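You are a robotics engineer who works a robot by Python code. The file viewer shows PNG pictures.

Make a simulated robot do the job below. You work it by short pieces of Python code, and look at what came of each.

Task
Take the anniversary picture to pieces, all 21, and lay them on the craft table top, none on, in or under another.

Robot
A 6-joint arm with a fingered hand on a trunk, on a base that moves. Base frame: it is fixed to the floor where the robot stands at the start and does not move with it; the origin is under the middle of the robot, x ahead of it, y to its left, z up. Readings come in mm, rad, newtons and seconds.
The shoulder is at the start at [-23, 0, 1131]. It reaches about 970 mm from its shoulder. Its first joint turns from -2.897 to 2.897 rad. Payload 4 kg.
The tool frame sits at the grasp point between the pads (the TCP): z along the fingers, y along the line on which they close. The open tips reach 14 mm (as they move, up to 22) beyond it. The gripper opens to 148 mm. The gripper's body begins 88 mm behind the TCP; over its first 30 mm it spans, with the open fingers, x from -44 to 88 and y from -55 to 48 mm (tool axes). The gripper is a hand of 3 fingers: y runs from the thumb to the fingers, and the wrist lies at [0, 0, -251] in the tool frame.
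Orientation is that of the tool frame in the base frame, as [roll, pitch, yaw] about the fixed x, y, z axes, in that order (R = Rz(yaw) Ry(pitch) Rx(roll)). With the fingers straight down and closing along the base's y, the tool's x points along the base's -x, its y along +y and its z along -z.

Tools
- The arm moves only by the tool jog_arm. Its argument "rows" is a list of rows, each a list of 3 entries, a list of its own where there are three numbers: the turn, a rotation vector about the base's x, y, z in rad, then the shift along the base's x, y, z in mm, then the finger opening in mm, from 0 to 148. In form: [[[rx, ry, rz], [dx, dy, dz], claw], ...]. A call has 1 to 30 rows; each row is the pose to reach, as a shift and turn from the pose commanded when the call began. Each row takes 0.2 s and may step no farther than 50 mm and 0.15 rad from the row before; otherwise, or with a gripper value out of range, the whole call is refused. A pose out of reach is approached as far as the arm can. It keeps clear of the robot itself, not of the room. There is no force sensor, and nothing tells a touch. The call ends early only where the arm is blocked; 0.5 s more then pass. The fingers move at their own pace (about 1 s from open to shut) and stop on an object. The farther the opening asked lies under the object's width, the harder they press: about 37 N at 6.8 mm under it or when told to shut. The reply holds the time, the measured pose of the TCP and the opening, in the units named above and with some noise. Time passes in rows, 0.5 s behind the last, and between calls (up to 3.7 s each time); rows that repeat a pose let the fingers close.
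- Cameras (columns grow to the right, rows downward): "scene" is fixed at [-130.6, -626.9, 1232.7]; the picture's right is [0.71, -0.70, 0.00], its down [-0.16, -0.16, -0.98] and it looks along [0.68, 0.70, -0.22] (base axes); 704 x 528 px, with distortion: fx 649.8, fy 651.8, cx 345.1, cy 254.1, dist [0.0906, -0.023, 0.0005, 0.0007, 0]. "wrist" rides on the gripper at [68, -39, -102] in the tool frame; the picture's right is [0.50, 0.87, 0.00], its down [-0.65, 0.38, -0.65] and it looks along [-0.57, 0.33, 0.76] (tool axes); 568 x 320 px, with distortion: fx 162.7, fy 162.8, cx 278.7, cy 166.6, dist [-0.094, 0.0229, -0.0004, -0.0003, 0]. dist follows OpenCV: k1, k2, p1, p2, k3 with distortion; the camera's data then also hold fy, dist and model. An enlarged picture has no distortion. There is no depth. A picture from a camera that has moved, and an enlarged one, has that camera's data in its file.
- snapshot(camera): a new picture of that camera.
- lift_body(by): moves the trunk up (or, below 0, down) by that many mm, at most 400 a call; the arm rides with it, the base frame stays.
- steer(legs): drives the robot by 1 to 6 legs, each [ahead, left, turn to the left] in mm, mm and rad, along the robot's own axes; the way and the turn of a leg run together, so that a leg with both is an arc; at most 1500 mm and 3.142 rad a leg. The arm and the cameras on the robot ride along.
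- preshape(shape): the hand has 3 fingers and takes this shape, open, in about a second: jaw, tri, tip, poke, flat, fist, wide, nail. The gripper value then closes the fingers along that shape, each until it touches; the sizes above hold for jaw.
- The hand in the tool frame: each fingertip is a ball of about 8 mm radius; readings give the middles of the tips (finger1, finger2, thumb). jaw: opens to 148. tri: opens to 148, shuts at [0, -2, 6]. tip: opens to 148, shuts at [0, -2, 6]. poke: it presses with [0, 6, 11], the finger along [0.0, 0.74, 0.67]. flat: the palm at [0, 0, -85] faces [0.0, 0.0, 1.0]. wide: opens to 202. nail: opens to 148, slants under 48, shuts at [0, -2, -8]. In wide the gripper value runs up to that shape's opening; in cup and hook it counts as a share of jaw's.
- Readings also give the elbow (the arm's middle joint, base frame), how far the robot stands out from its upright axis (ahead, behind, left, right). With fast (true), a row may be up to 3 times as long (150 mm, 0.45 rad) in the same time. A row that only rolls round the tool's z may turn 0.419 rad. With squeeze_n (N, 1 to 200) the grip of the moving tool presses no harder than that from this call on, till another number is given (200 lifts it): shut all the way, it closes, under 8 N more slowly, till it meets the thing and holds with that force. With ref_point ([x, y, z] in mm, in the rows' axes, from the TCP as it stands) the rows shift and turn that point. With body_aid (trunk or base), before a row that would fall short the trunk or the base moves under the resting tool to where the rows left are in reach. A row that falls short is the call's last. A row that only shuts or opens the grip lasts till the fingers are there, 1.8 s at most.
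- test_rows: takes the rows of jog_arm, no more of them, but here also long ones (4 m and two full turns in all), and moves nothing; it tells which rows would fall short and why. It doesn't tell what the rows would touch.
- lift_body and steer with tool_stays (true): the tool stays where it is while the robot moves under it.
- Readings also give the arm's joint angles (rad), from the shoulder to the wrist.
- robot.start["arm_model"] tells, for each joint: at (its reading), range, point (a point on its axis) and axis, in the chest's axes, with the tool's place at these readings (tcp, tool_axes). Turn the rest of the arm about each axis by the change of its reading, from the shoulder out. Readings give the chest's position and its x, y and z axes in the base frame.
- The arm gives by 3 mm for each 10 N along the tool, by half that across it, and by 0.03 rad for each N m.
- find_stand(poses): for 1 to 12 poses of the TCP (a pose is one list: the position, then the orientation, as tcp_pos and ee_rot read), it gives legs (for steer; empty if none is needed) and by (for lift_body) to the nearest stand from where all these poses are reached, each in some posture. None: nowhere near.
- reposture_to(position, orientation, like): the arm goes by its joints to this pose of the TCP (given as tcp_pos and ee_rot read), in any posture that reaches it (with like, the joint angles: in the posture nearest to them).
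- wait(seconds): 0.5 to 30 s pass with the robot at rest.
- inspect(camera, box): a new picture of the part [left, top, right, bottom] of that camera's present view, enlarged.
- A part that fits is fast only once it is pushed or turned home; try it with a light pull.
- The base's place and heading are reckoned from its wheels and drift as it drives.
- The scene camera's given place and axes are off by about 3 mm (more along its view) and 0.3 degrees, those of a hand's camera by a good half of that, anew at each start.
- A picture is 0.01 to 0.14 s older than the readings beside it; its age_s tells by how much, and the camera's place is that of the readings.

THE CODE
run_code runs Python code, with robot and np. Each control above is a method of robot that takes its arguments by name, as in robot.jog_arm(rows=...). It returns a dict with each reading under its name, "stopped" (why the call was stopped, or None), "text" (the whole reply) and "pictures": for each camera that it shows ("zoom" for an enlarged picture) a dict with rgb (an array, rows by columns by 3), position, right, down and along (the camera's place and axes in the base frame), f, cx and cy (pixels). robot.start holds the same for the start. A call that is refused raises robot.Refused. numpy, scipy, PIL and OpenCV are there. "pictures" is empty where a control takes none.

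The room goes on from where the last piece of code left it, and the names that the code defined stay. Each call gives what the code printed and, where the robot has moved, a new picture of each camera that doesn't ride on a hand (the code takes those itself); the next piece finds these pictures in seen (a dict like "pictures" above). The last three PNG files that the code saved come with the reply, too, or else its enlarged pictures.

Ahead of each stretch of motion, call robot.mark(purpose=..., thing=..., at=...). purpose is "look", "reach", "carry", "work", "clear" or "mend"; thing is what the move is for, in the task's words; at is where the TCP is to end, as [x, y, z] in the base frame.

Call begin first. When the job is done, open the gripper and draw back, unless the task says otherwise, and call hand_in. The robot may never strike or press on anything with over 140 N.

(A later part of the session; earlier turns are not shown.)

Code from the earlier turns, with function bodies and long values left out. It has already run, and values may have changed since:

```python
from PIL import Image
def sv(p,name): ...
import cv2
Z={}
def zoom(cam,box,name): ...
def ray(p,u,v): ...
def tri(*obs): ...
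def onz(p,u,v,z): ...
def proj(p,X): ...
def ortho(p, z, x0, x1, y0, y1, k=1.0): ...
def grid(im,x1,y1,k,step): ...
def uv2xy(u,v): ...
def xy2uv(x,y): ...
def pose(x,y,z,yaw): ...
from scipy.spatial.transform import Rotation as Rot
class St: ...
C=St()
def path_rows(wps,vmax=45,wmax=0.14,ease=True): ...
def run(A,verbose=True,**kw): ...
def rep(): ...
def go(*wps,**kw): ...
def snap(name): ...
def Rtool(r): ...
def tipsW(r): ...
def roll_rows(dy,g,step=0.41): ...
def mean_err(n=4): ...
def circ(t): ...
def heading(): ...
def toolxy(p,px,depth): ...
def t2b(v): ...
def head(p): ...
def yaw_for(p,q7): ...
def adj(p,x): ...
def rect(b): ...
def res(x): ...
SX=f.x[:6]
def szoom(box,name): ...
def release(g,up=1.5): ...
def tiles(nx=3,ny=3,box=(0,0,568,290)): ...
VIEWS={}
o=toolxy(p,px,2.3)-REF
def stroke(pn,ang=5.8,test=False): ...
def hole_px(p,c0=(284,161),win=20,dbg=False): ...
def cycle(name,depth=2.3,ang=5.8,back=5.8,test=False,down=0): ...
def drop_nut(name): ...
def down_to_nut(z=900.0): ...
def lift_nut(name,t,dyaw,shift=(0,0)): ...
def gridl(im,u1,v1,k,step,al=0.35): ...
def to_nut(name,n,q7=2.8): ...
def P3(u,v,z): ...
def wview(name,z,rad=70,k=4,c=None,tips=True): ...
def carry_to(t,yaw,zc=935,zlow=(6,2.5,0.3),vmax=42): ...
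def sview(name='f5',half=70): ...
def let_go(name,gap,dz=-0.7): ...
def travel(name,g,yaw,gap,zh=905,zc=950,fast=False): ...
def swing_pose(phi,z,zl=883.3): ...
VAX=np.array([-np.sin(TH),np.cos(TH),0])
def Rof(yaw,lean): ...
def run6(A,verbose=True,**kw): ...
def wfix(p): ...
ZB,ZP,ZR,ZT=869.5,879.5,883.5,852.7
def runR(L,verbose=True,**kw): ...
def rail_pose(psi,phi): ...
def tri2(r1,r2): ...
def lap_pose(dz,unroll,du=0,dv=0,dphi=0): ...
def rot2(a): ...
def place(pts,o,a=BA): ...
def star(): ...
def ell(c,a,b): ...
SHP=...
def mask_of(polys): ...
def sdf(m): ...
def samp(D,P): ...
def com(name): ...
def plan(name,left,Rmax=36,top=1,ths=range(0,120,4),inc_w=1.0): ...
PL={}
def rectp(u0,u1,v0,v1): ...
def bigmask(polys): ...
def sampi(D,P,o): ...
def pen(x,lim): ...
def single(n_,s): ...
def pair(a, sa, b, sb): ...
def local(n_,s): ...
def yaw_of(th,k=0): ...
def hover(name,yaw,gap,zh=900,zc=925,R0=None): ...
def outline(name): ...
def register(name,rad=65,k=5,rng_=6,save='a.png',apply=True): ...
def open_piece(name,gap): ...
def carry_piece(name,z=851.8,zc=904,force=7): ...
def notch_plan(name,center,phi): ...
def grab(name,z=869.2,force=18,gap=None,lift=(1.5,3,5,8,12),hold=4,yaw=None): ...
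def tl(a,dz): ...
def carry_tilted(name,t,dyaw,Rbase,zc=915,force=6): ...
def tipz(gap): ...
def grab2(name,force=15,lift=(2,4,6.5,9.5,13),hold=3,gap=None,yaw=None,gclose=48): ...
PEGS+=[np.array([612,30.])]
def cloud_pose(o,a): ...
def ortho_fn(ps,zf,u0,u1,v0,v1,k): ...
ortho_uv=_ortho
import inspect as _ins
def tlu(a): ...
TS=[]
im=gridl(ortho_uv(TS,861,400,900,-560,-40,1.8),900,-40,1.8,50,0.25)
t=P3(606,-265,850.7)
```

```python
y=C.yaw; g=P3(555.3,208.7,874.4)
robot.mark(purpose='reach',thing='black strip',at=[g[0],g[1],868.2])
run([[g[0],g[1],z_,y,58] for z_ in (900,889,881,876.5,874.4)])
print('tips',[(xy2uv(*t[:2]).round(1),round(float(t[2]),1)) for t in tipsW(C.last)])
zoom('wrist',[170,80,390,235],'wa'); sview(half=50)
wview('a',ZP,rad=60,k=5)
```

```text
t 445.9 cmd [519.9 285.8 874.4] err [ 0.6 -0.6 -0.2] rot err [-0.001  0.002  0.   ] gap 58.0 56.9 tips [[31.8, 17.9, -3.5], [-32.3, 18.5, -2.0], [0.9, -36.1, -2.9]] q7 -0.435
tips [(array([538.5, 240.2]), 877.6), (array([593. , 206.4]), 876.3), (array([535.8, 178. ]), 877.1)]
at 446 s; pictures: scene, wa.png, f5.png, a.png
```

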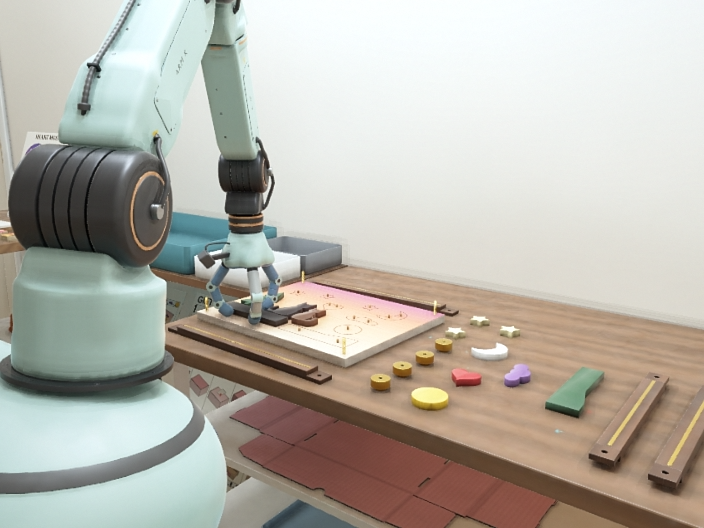

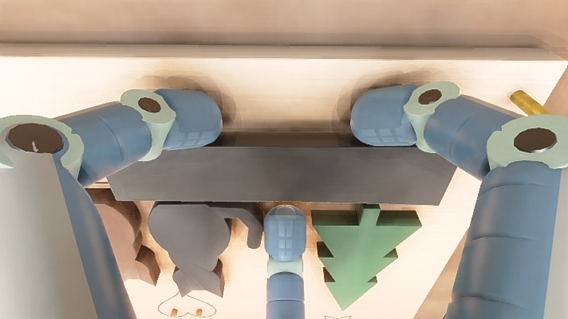

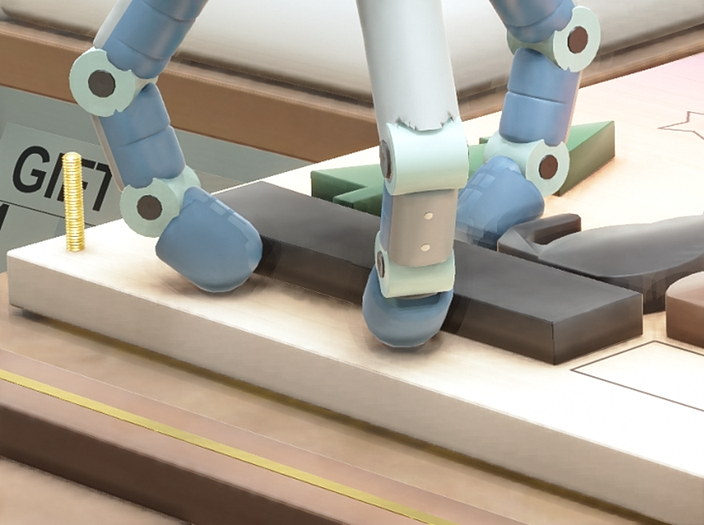

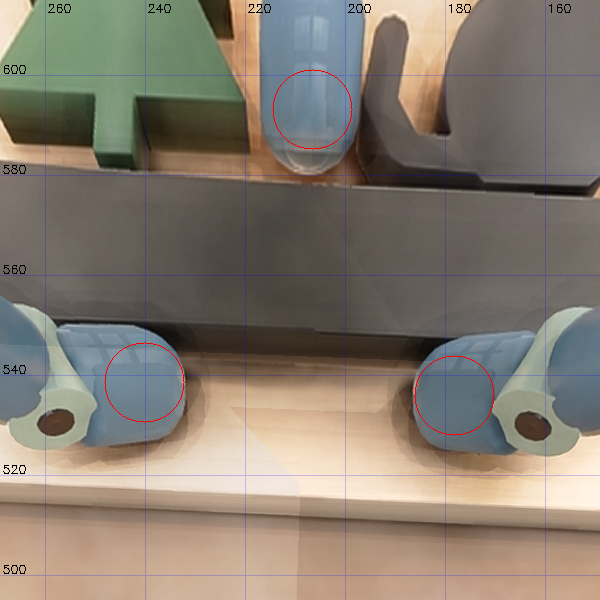

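```python
run([[g[0],g[1],871.3,y,53],[g[0],g[1],868.2,y,48]]+[[g[0],g[1],868.2,y,0]]*2,squeeze_n=14)
print('tips',[(xy2uv(*t[:2]).round(1),round(float(t[2]),1)) for t in tipsW(C.last)])
robot.mark(purpose='work',thing='black strip',at=[g[0],g[1],879])
run([[g[0],g[1],868.2+k,y,0] for k in (2,4.5,7.5,11)])
print('tips',[(xy2uv(*t[:2]).round(1),round(float(t[2]),1)) for t in tipsW(C.last)])
zoom('wrist',[170,80,390,235],'wa'); sview(half=55)
```

```text
t 447.1 cmd [519.9 285.8 868.2] err [-0.5 -1.4 -2.6] rot err [ 0.001  0.    -0.002] gap 0.0 37.9 tips [[21.4, 9.1, -11.1], [-23.8, 14.6, -8.8], [0.6, -27.9, -9.5]] q7 -0.428
tips [(array([541.5, 226.6]), 876.7), (array([582.6, 207. ]), 874.4), (array([539.2, 184.2]), 875.1)]
t 448.2 cmd [519.9 285.8 879.2] err [-0.1  0.2 -0.2] rot err [-0.003  0.002 -0.002] gap 0.0 37.2 tips [[20.1, 7.5, -11.4], [-25.2, 14.4, -9.0], [-0.1, -24.7, -9.1]] q7 -0.436
tips [(array([542.3, 226. ]), 890.4), (array([584.2, 207.6]), 888.1), (array([542.1, 188. ]), 888.0)]
at 448 s; pictures: scene, wa.png, f5.png
```

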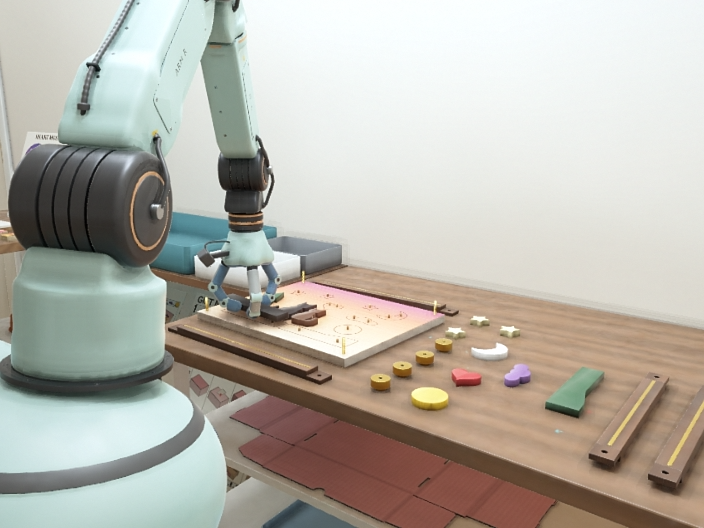

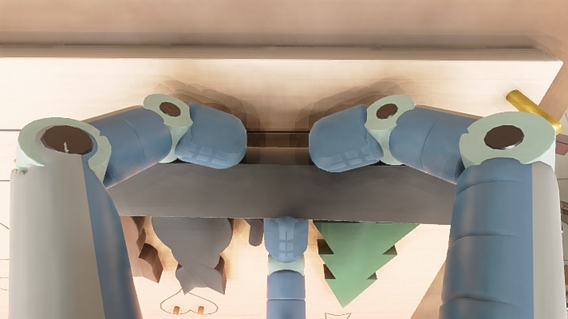

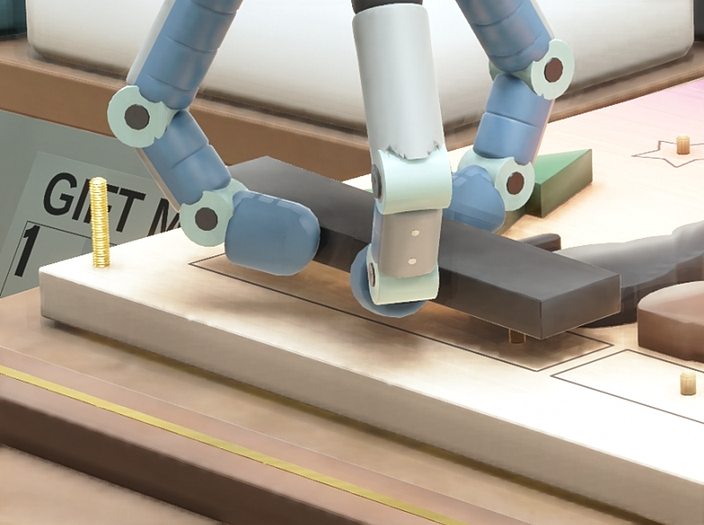

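```python
pz=Z['f5']
def zfrom(px,u,v):
    zs=np.arange(860,910,0.2); P=np.array([P3(u,v,z_) for z_ in zs]); q=proj(pz,P); i=np.abs(q[:,1]-px[1]).argmin(); return round(zs[i],1),(q[i]-px).round(1)
print(zfrom((268,156),584,276),zfrom((541,299),546.5,131.5),zfrom((620,276),576.5,130.5), 'outline',zfrom((541,370),546.5,131.5),zfrom((189,264),552,277))
print([k for k in VIEWS])
print([k for k in Z])
t=P3(535,-548,851)
Rn=Rof(C.yaw-np.pi/2,0)
print(robot.find_stand(poses=[[*t,*Rn.as_euler('xyz')]])['text'])
```

```text
(np.float64(894.8), array([7.4, 0.1])) (np.float64(889.6), array([ 7.7, -0.2])) (np.float64(888.6), array([ 8. , -0.2])) outline (np.float64(869.8), array([ 9.3, -0.1])) (np.float64(869.6), array([4.8, 0.2]))
['FR', 'NL', 'NL2', 'FL', 'R', 'a', 'b', 'F', 'N', 'N2', 'N3', 'N4', 'moon', 'right star', 'cloud', 'heart', 'H', 'middle star', 'left star', 'green strip', 'sun', 'black strip']
['w0', 's0', 's1', 'f0', 'f1', 'a', 'b', 'w1', 'w2', 'w3', 'w4', 'w5', 'w6', 'w7', 'f2', 's2', 'f3', 'w8', 'f4', 'w9', 'w10', 'f5', 'w11', 'w12', 'f6', 'wa', 'wb', 's3', 'c', 's4', 's5', 's6']
legs: [[0.0, -150.0, 0.0]]
by: 0.0
at 448 s; pictures: scene
```

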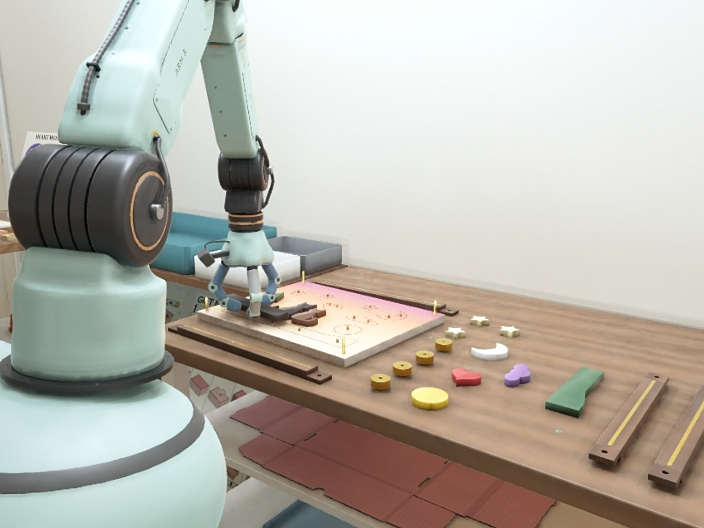

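```python
for uv in [(520,-550),(535,-548)]:
    t=P3(*uv,851)
    rows=[[[0,0,-0.2],[0,0,45],0],[[0,0,-np.pi/2],[float(x) for x in t+[0,0,60]-C.p],0],[[0,0,-np.pi/2],[float(x) for x in t-C.p],0]]
    print(robot.test_rows(rows=rows)['text'])
for k,p in Z.items():
    if 'position' in p: print(k,np.round(xy2uv(*p['position'][:2])),round(p['position'][2]),p['rgb'].shape,round(p['f']))
```

```text
every row is in reach
fingertips at the last pose, as now bent (base frame): [[608.0, -455.0, 862.0], [597.0, -500.0, 859.0], [570.0, -460.0, 859.0]]
every row is in reach
fingertips at the last pose, as now bent (base frame): [[623.0, -451.0, 862.0], [612.0, -495.0, 859.0], [585.0, -456.0, 859.0]]
w0 [ 222. -320.] 1200 (319, 568, 3) 698
s0 [-219. -602.] 1233 (525, 704, 3) 1640
s1 [-219. -602.] 1233 (525, 704, 3) 7650
f0 [-219. -602.] 1233 (525, 704, 3) 2928
f1 [-219. -602.] 1233 (525, 704, 3) 3905
a [-218. -600.] 1232 (525, 704, 3) 9020
b [801. 298.] 976 (320, 568, 3) 163
w1 [ 443. -277.] 1201 (319, 568, 3) 408
w2 [446. -63.] 1076 (319, 568, 3) 302
w3 [446. -63.] 1076 (319, 568, 3) 828
w4 [446. -63.] 1076 (319, 568, 3) 443
w5 [448. -56.] 1002 (319, 568, 3) 420
w6 [447. -59.] 1002 (319, 568, 3) 420
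w7 [ 528. -115.] 1000 (319, 568, 3) 420
f2 [-219. -602.] 1233 (525, 704, 3) 3905
s2 [-219. -602.] 1233 (525, 704, 3) 1640
f3 [-219. -602.] 1233 (525, 704, 3) 3905
w8 [569. -99.] 1001 (319, 568, 3) 420
f4 [-219. -602.] 1233 (525, 704, 3) 3905
w9 [567. -99.] 1003 (319, 568, 3) 420
w10 [ 526. -112.] 1005 (319, 568, 3) 420
f5 [-218. -600.] 1232 (525, 704, 3) 4156
w11 [ 567. -100.] 1003 (319, 568, 3) 420
w12 [ 567. -100.] 1003 (319, 568, 3) 1348
f6 [-218. -600.] 1230 (525, 704, 3) 10076
wa [478. 211.] 981 (319, 568, 3) 315
wb [ 686. -264.] 952 (319, 568, 3) 266
s3 [-219. -602.] 1233 (525, 704, 3) 1640
c [-218. -600.] 1230 (525, 704, 3) 10076
s4 [-218. -600.] 1232 (525, 704, 3) 5075
s5 [-218. -600.] 1232 (525, 704, 3) 1644
s6 [-218. -600.] 1230 (525, 704, 3) 1918
at 448 s; pictures: scene
```

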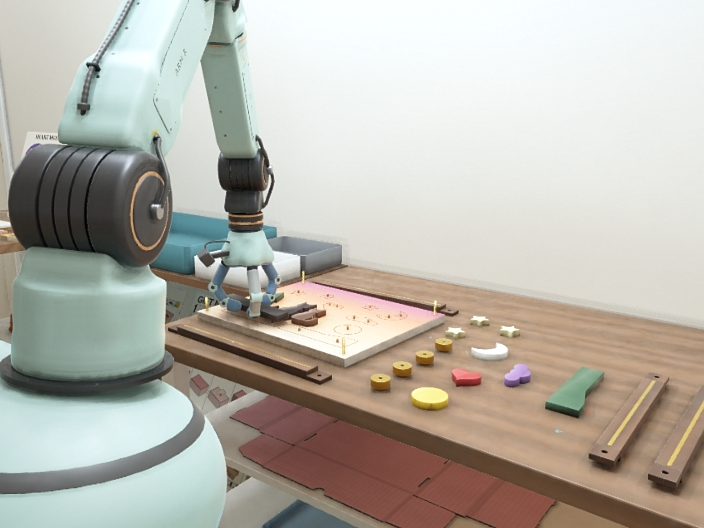

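```python
ps=[Z['w1'],Z['w0']]
st=robot.start['pictures']
print(st.keys())
a=ortho_uv([Z['w0']],851.5,350,950,-900,-200,1.2)
b=ortho_uv([Z['w1']],851.5,350,950,-900,-200,1.2)
Image.fromarray(gridl(a,950,-200,1.2,50,0.25)).save('a.png'); Image.fromarray(gridl(b,950,-200,1.2,50,0.25)).save('b.png')
Image.fromarray(st['wrist']['rgb']).resize((1136,640),Image.LANCZOS).save('c.png')
```

```text
dict_keys(['scene', 'wrist'])
at 448 s; pictures: a.png, b.png, c.png
```

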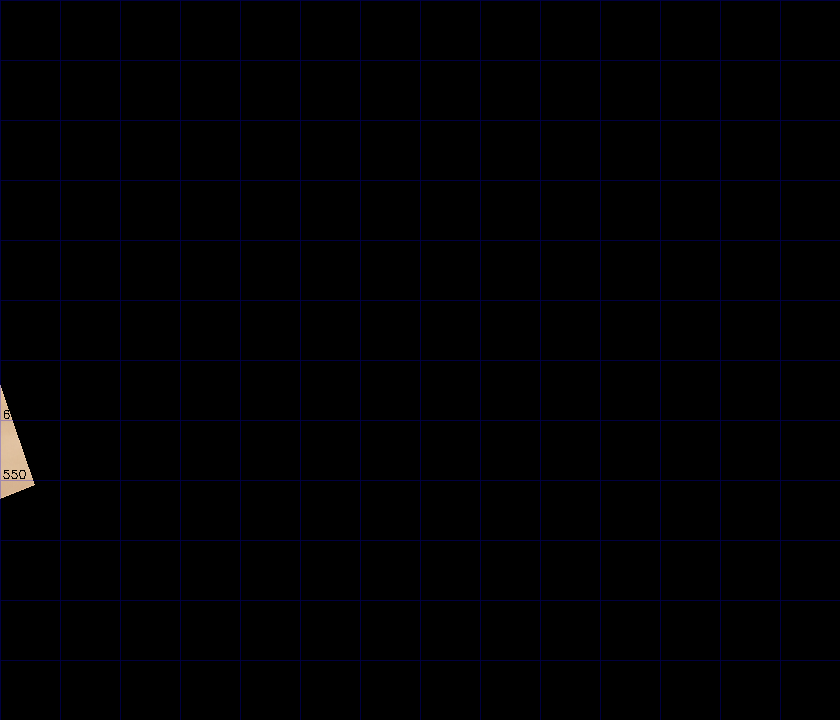

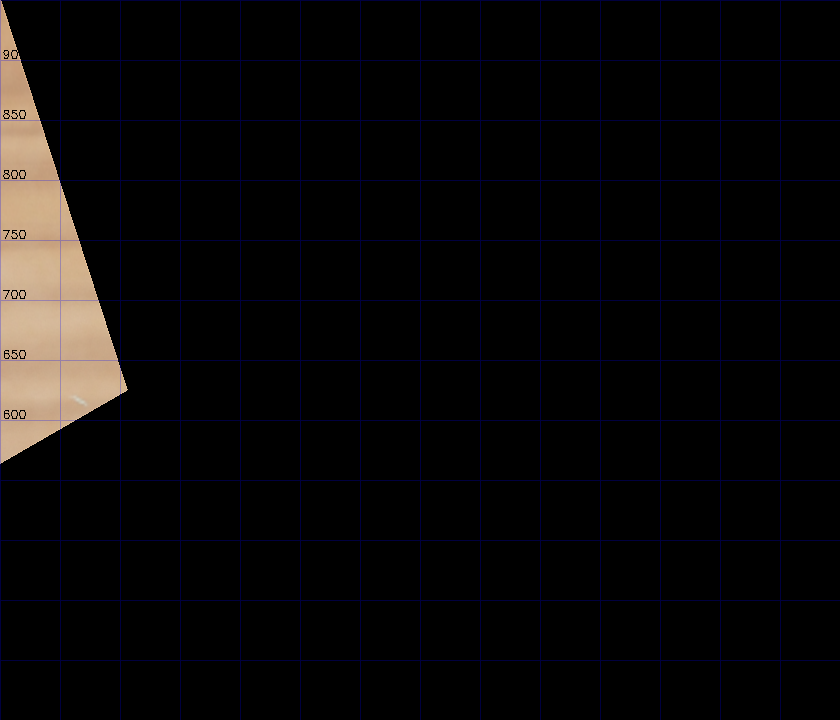

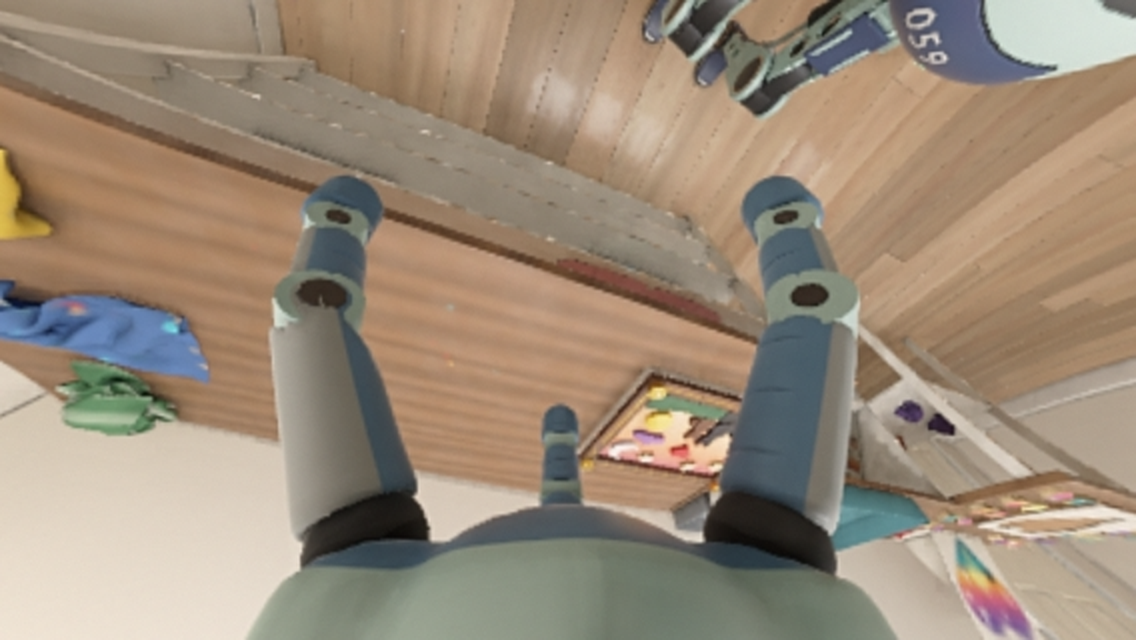

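```python
a=ortho_uv([st['wrist']],851.5,350,1100,-1200,-200,0.9)
a=gridl(a,1100,-200,0.9,100,0.3)
cv2.rectangle(a,(int((-200+540)*.9),int((1100-588)*.9)),(int((-200+580)*.9),int((1100-442)*.9)),(0,0,0),2)
Image.fromarray(a).save('a.png')
```

```text
at 448 s; pictures: a.png
```

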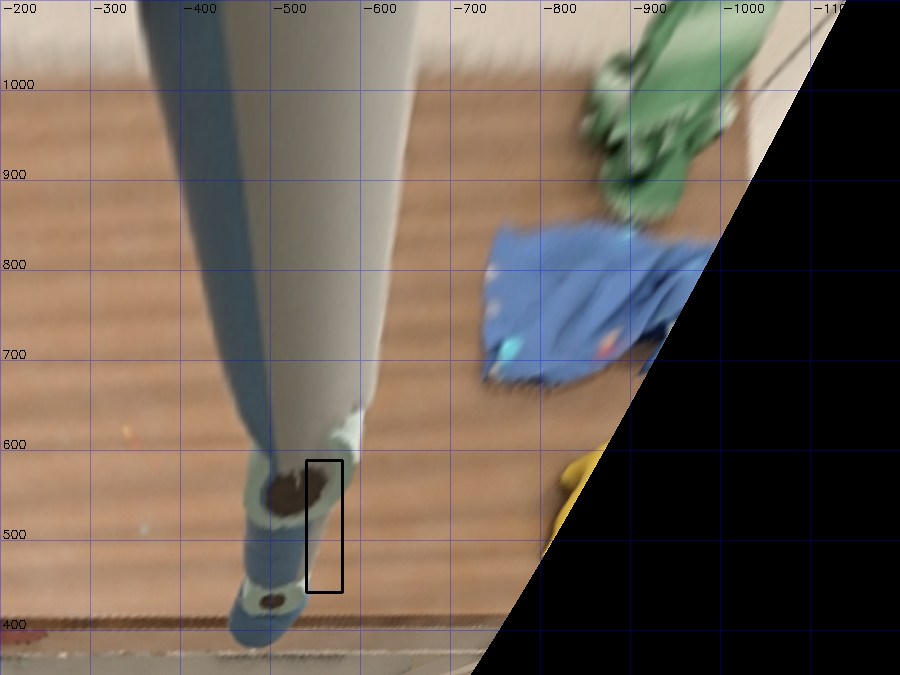

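```python
C.R=Rof(C.yaw,0)
carry_tilted('black strip',P3(524,-551,850.7),np.radians(-88),tlu(-2.0)*C.R,zc=918,force=7)
snap('c'); Image.fromarray(Z['c']['rgb']).resize((1136,640),Image.LANCZOS).save('c.png')
```

```text
t 453.6 cmd [ 597.2 -470.6  850.7] err [ 1.  -0.4 -0.7] rot [ 0.001 -0.002  0.002] gap 0 38.0 tips [[21.1, 9.1, -10.9], [-24.5, 15.5, -9.8], [-0.1, -24.7, -9.1]] q [0.979, 1.086, 0.0, 0.96, 0.089, 1.045, -0.494]
tips z [860.3, 859.8, 859.8]
at 454 s; pictures: scene, wb.png, f5.png, c.png
```

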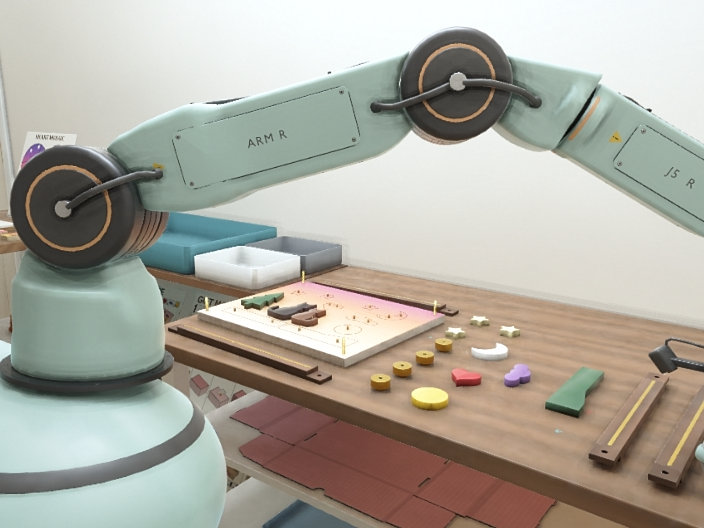

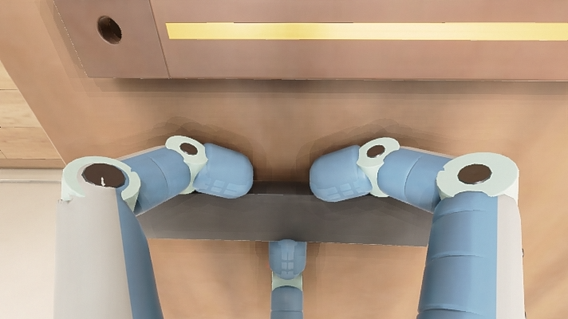

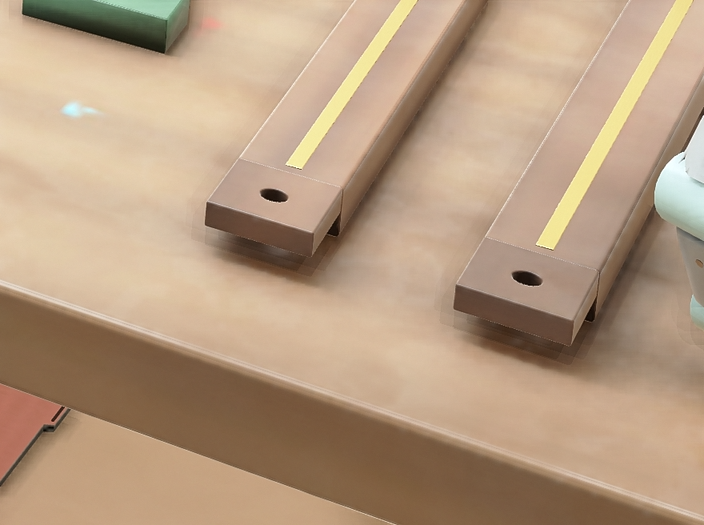

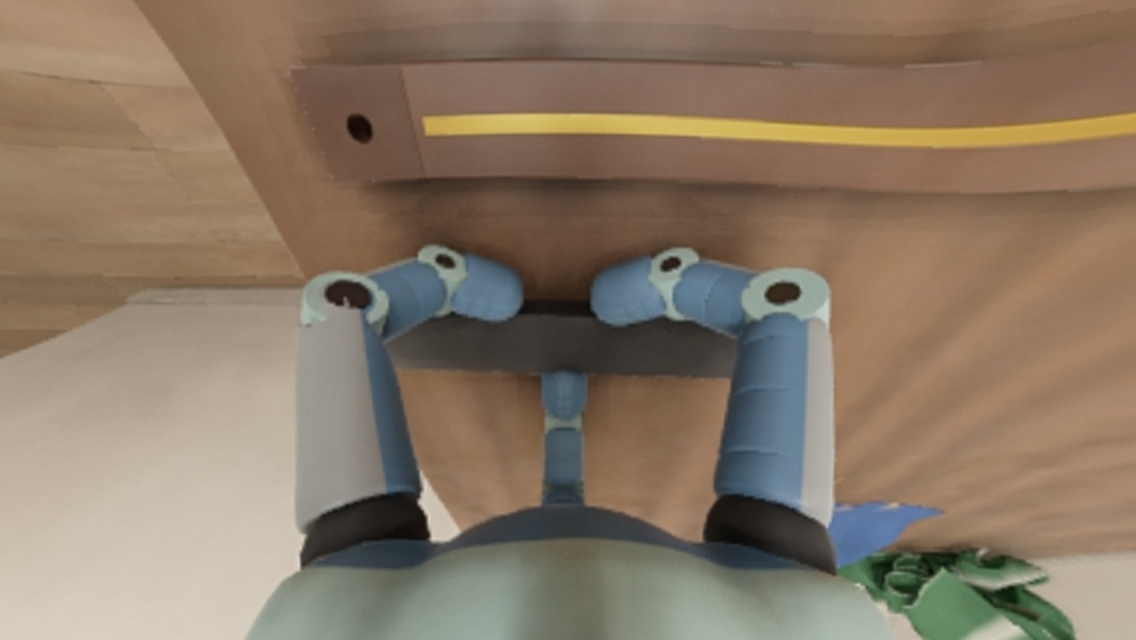

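```python
p=szoom([215,278,345,345],'f5')
print(PL['tree'])
im=gridl(ortho_uv([p],874,500,720,60,320,3.5),720,320,3.5,20,0.25); Image.fromarray(im).save('a.png')
```

```text
{'name': 'tree', 'cost': np.float64(33.8), 'th': 60, 'C': array([610. , 245.8]), 'R': array([31. , 33.5, 30.5]), 'Ra': np.float64(38.0), 'inc': array([9., 3., 7.]), 'clr': np.float64(14.3), 'own': np.float64(3.5), 'marg': np.float64(0.4)}
at 454 s; pictures: f5.png, a.png
```

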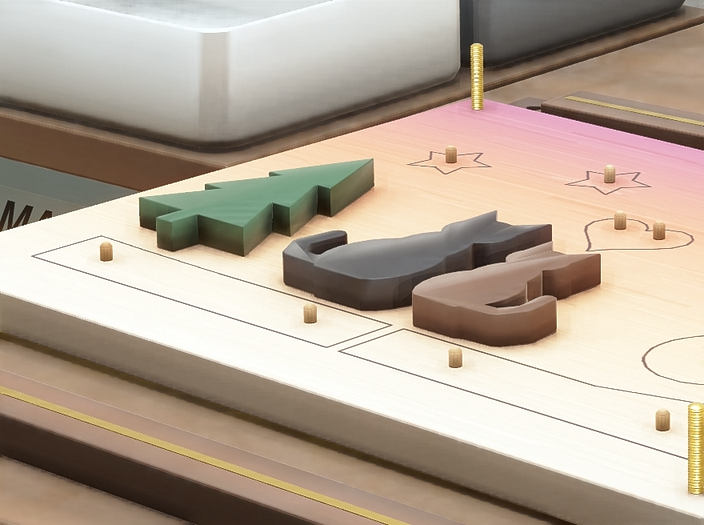

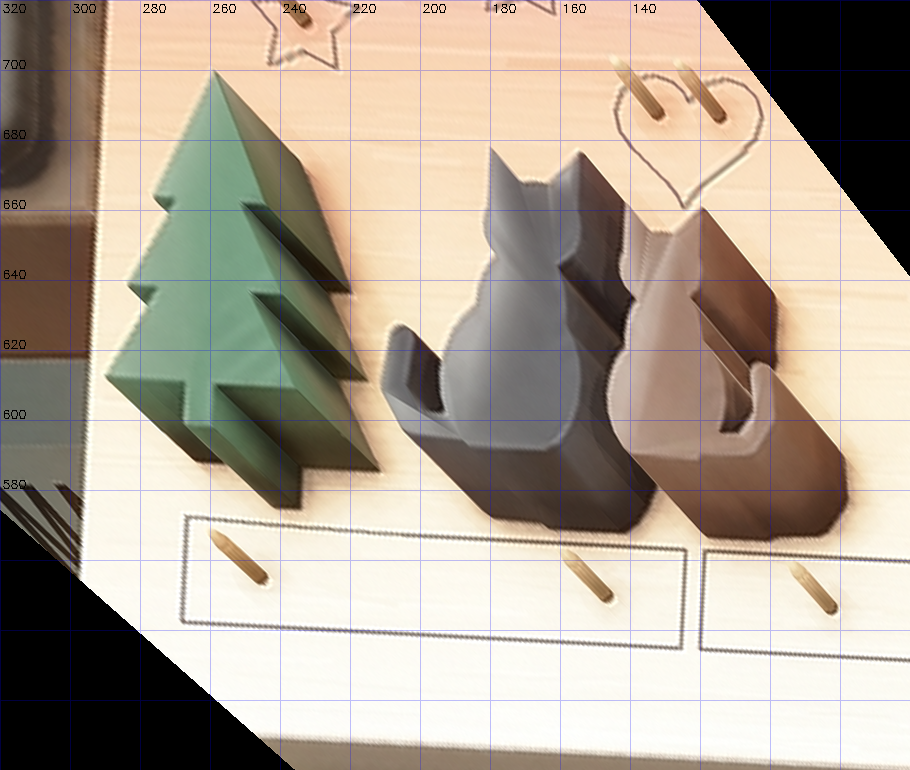

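```python
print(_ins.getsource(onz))
for px in [(106,258),(310,320),(455,364),(662,427),(620,227),(659,237),(33,256),(327,347)]:
    q=onz(p,px,869.6); print(px,np.round(xy2uv(*np.ravel(q)[:2]),1))
im=ortho_uv(VIEWS['black strip'],ZP,570,700,70,300,4)
o=gridl(im,700,300,4,20,0.15)
for k in ['tree','black cat','brown cat']:
    for P in SHP[k]:
        cv2.polylines(o,[np.c_[(300-P[:,1])*4,(700-P[:,0])*4].astype(np.int32)],True,(0,0,255),1)
Image.fromarray(o).save('a.png')
```

```text
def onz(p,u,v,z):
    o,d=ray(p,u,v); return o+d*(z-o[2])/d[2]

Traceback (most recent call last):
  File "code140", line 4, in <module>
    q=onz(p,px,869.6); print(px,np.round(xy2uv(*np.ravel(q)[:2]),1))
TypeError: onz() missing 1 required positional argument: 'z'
at 454 s; pictures: none, as the robot has not moved
```

```python
for px in [(106,258),(310,320),(455,364),(662,427),(620,227),(659,237),(33,256),(327,347)]:
    q=onz(p,*px,869.6); print(px,np.round(xy2uv(*np.ravel(q)[:2]),1))
im=ortho_uv(VIEWS['black strip'],ZP,570,700,70,300,4)
o=gridl(im,700,300,4,20,0.15)
for k in ['tree','black cat','brown cat']:
    for P in SHP[k]:
        cv2.polylines(o,[np.c_[(300-P[:,1])*4,(700-P[:,0])*4].astype(np.int32)],True,(0,0,255),1)
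Image.fromarray(o).save('a.png')
```

```text
(106, 258) [565.4 256.8]
(310, 320) [560.1 156.7]
(455, 364) [556.8  91.9]
(662, 427) [552.2   7. ]
(620, 227) [699.6 141.7]
(659, 237) [698.8 123.7]
(33, 256) [551.8 278. ]
(327, 347) [544.2 134.2]
at 454 s; pictures: a.png
```

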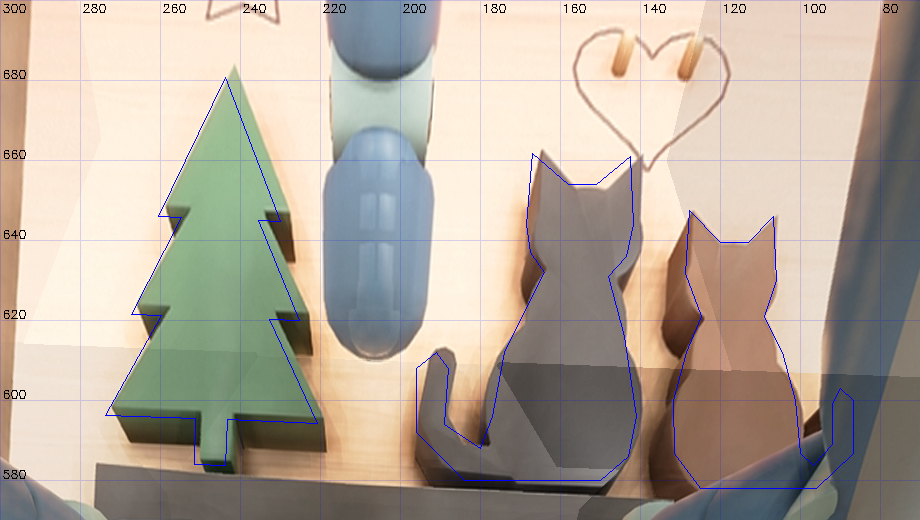

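```python
PEGS+= [np.array([566.5,256.8]),np.array([561.3,156.7])]
SHP['pegs']=[ell(q-[1.5,0],2.5,2.5) for q in PEGS]
print([j['range'] for j in robot.start['arm_model']['joints']] if isinstance(robot.start['arm_model'],dict) and 'joints' in robot.start['arm_model'] else robot.start['arm_model'])
PL['tree'].update(th=59,C=np.array([611.,246.]),Ra=39.5)
g=P3(*PL['tree']['C'],870); dy=np.radians(-22.8)-C.yaw
print(robot.test_rows(rows=[[[0,0,0],[0,0,60],54],[[0,0,dy/2],[float(x) for x in (g+[0,0,50]-C.p)*[.5,.5,1]],62],[[0,0,dy],[float(x) for x in g+[0,0,40]-C.p],62],[[0,0,dy],[float(x) for x in g-C.p],62]])['text'])
```

```text
{'at': [0.65171, 0.10123, 0.0, 1.89578, 0.08919, 1.04493, -2.26352], 'range': [[-2.86234, 2.86234], [-1.46608, 2.05949], [0.0, 0.0], [0.03491, 2.56563], [-2.86234, 2.86234], [-2.00713, 2.00713], [-3.00197, 3.00197]], 'point': [[30.0, 0.0, -167.5], [30.0, 0.0, 0.0], [39.0, -6.9, 111.7], [90.1, -45.9, 368.6], [182.7, -116.5, 357.6], [352.9, -246.3, 260.4], [361.7, -246.3, 191.0]], 'axis': [[0.0, 0.0, -1.0], [0.6065, 0.7951, 0.0], [0.0, 0.0, 0.0], [0.6065, 0.7951, 0.0], [0.724, -0.5523, -0.4133], [0.6333, 0.7696, 0.081], [0.1269, 0.0, -0.9919]], 'slides': [False, False, False, False, False, False, False], 'tcp': [384.7, -246.3, 11.8], 'tool_axes': [[-0.9919, -0.0002, -0.1269], [-0.0002, 1.0, -0.0001], [0.1269, 0.0, -0.9919]]}
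every row is in reach
fingertips at the last pose, as now bent (base frame): [[586.0, 314.0, 880.0], [541.0, 325.0, 878.0], [581.0, 354.0, 879.0]]
at 454 s; pictures: scene
```

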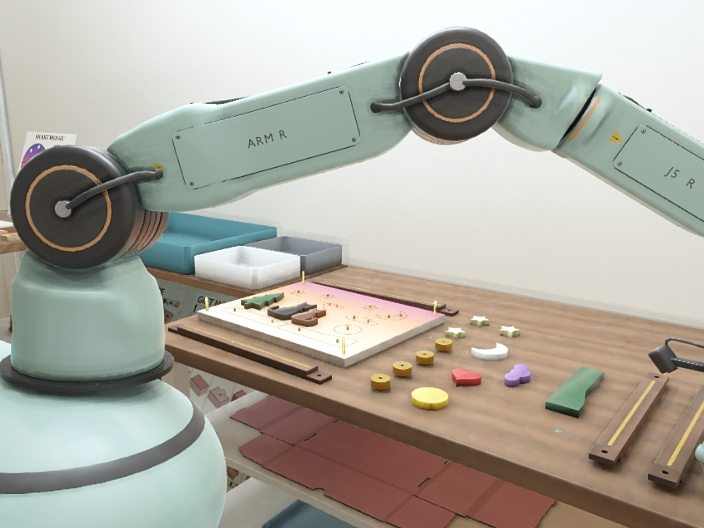

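```python
robot.mark(purpose='clear',thing='black strip',at=[C.p[0],C.p[1],885])
runR([(C.p+[0,0,0.5],C.R,48),(C.p+[0,0,4.5],C.R,54)],verbose=False)
zoom('wrist',[110,40,450,260],'wb')
hover('tree',yaw_of(59,-2),62,zh=908,zc=928,R0=C.R)
register('tree',rad=80,k=4)
sview('f5',70)
```

```text
t 459.6 cmd [569.7 330.6 908. ] err [-0.1  0.2 -1.6] rot [-0.001  0.002 -0.004] gap 62.0 60.6 tips [[33.7, 18.6, 1.0], [-33.2, 18.3, 1.0], [-0.1, -38.4, -0.1]] q [-0.489, 0.564, 0.0, 1.78, -0.094, 0.691, 2.672]
register tree 25.9 2.0 -0.5
at 460 s; pictures: scene, wb.png, a.png, f5.png
```

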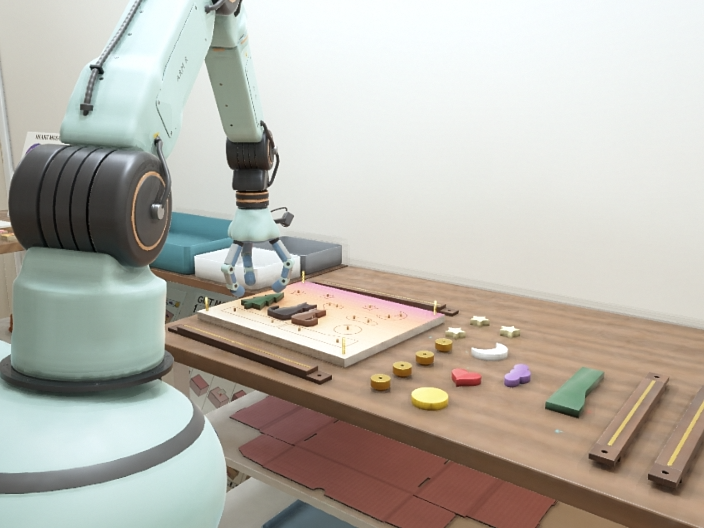

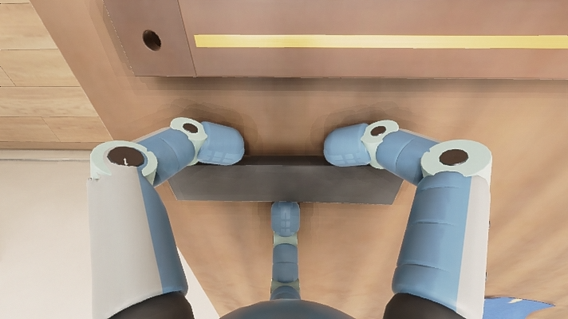

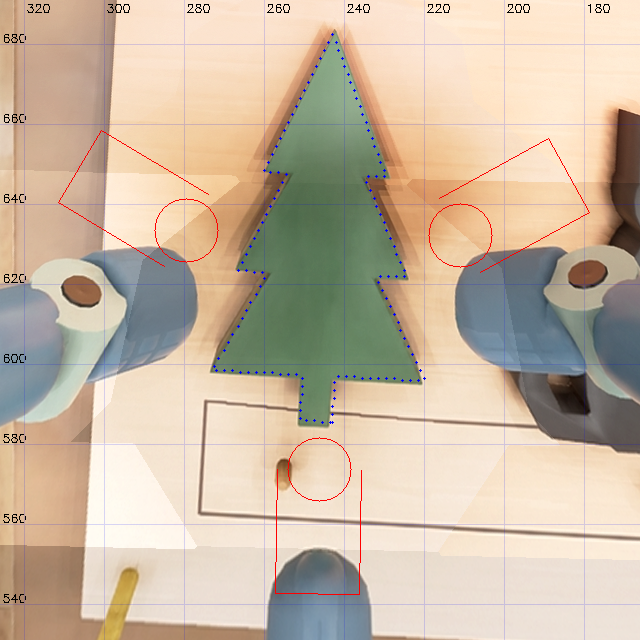

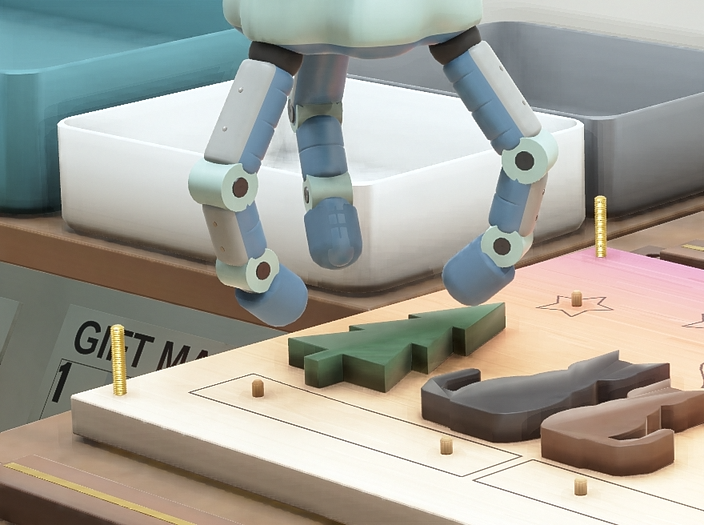

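```python
def tlv(a): return Rot.from_rotvec(np.radians(a)*VAX)
y=yaw_of(60.3,-2); R0=Rof(y,0); C.R=Rof(C.yaw,0); C.yaw=y
g=P3(612.3,245.9,878.3)
robot.mark(purpose='reach',thing='tree',at=[g[0],g[1],869.0])
runR([([g[0],g[1],z_],tlv(a)*R0,62) for z_,a in ((902,1.2),(892,2.6),(884,3),(880,3),(878.3,3))])
print('tips',[(xy2uv(*t[:2]).round(1),round(float(t[2]),1)) for t in tipsW(C.last)])
zoom('wrist',[170,80,390,235],'wa'); sview(half=50)
wview('a',ZP,rad=65,k=5)
```

```text
t 461.0 cmd [571.  330.7 878.3] err [ 1.1 -1.7 -1.3] rot [ 0.001  0.001 -0.003] gap 62 60.6 tips [[33.7, 18.6, 1.0], [-33.2, 18.3, 1.0], [-0.1, -38.4, -0.1]] q [-0.471, 0.641, 0.0, 1.731, -0.051, 0.703, 2.601]
tips [(array([633. , 211.1]), 874.9), (array([575.3, 244.7]), 878.0), (array([632.2, 277.4]), 876.1)]
at 461 s; pictures: scene, wa.png, f5.png, a.png
```

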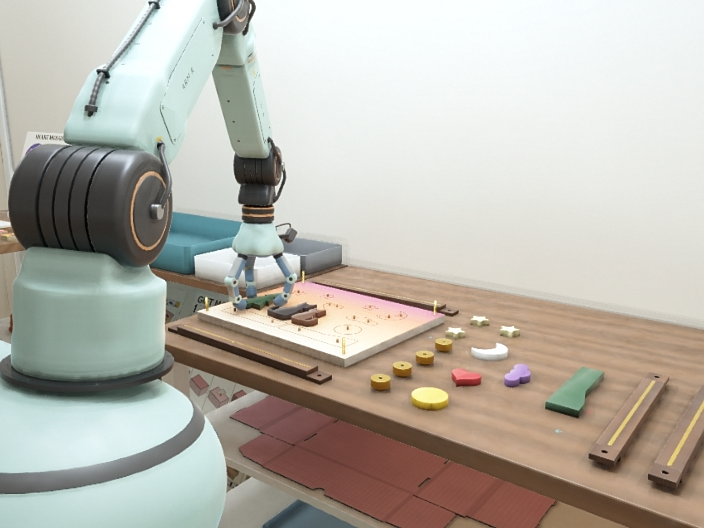

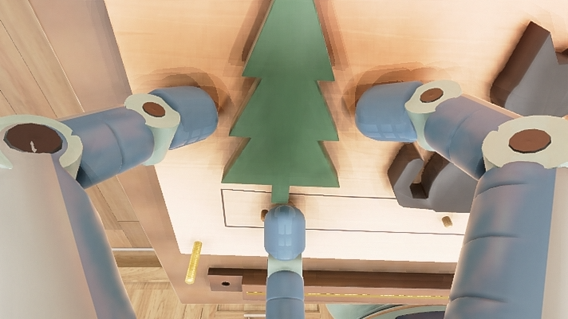

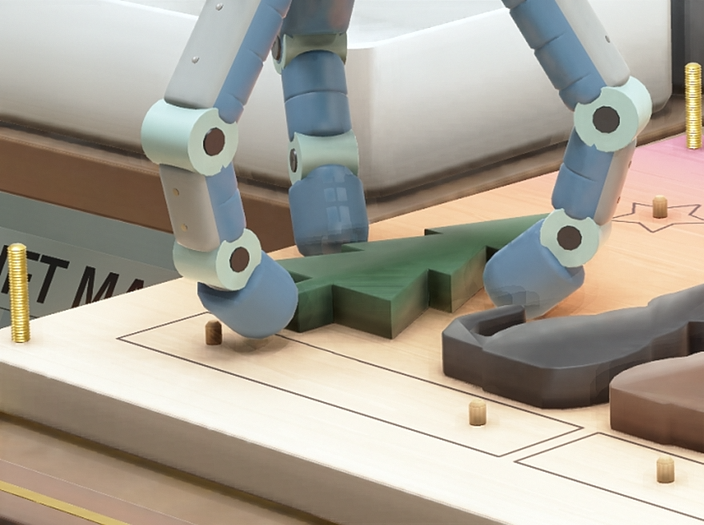

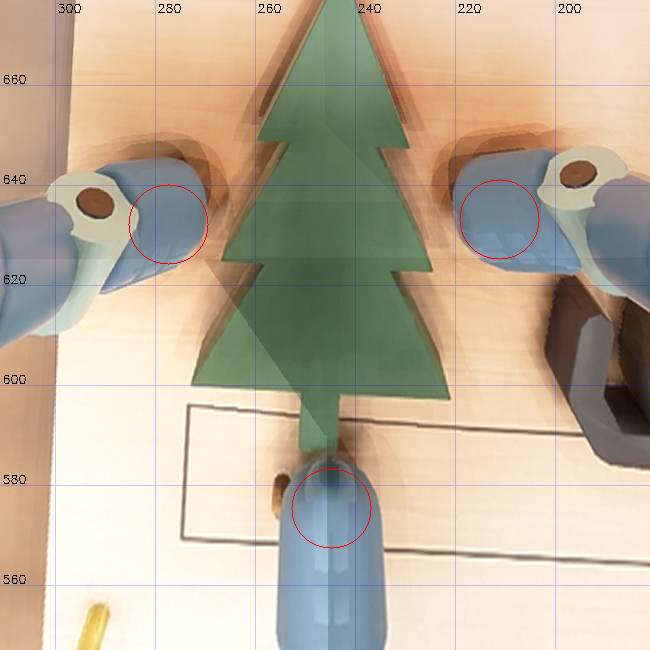

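```python
Rg=C.R; gz=np.array([g[0],g[1],869.0])
runR([([g[0],g[1],873.6],Rg,55),(gz,Rg,48)]+[(gz,Rg,0)]*2,squeeze_n=16)
print('tips',[(xy2uv(*t[:2]).round(1),round(float(t[2]),1)) for t in tipsW(C.last)])
zoom('wrist',[170,60,390,235],'wa')
robot.mark(purpose='work',thing='tree',at=[g[0],g[1],881])
runR([(gz+[0,0,k],Rg,0) for k in (2,4.5,7.5,12)])
print('tips',[(xy2uv(*t[:2]).round(1),round(float(t[2]),1)) for t in tipsW(C.last)])
zoom('wrist',[170,60,390,235],'wb'); sview(half=50)
```

```text
t 462.1 cmd [571.  330.7 869. ] err [-0.1  0.6  3. ] rot [ 0.005 -0.006 -0.002] gap 0 53.6 tips [[25.3, 14.6, -4.5], [-29.0, 16.2, -2.9], [0.2, -29.6, -4.6]] q [-0.471, 0.651, 0.0, 1.735, -0.054, 0.684, 2.606]
tips [(array([627.2, 221.2]), 875.7), (array([579.3, 246.8]), 876.4), (array([627.4, 272. ]), 876.0)]
t 463.3 cmd [571.  330.7 881. ] err [ 1.8  1.3 -1.9] rot [ 0.001 -0.003 -0.002] gap 0 54.2 tips [[26.4, 13.4, -4.2], [-28.5, 16.2, -3.0], [0.1, -30.7, -3.8]] q [-0.473, 0.637, 0.0, 1.731, -0.051, 0.707, 2.602]
tips [(array([630.7, 222.1]), 882.5), (array([581.7, 247. ]), 883.7), (array([629.8, 273.5]), 882.2)]
at 463 s; pictures: scene, wa.png, wb.png, f5.png
```

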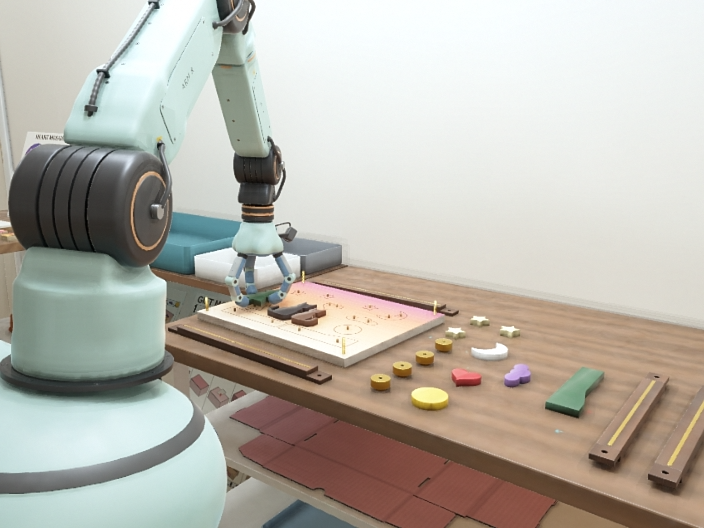

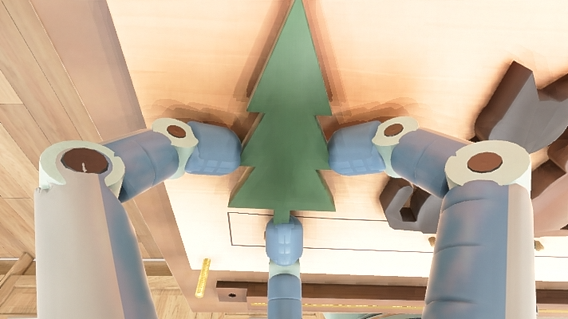

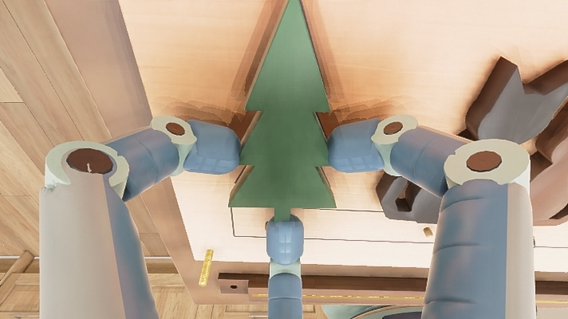

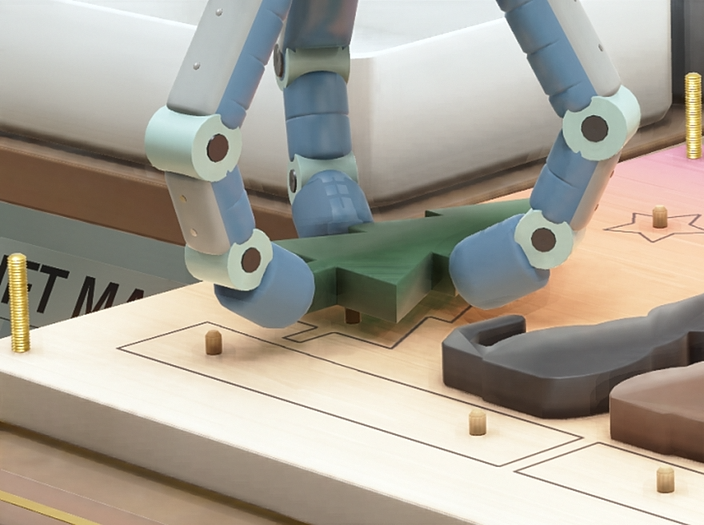

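```python
carry_tilted('tree',P3(484,-302,855.6),0.0,C.R,zc=920,force=7)
```

```text
t 467.6 cmd [ 522.1 -229.9  855.6] err [-0.   1.  -1.7] rot [ 0.001 -0.003 -0.002] gap 0 46.5 tips [[25.8, 13.8, -8.3], [-27.1, 15.2, -8.1], [-0.2, -30.4, -9.7]] q [0.74, 0.6, 0.0, 1.974, 0.106, 0.517, 1.26]
tips z [861.4, 863.5, 862.9]
Traceback (most recent call last):
  File "code146", line 2, in <module>
    carry_tilted('tree',P3(484,-302,855.6),0.0,C.R,zc=920,force=7)
    ~~~~~~~~~~~~^^^^^^^^^^^^^^^^^^^^^^^^^^^^^^^^^^^^^^^^^^^^^^^^^^
  File "code118", line 10, in carry_tilted
    assert C.last['finger_gap']>g0-6, 'lost it'
           ^^^^^^^^^^^^^^^^^^^^^^^^^
AssertionError: lost it
at 468 s; pictures: scene, wb.png, f5.png
```

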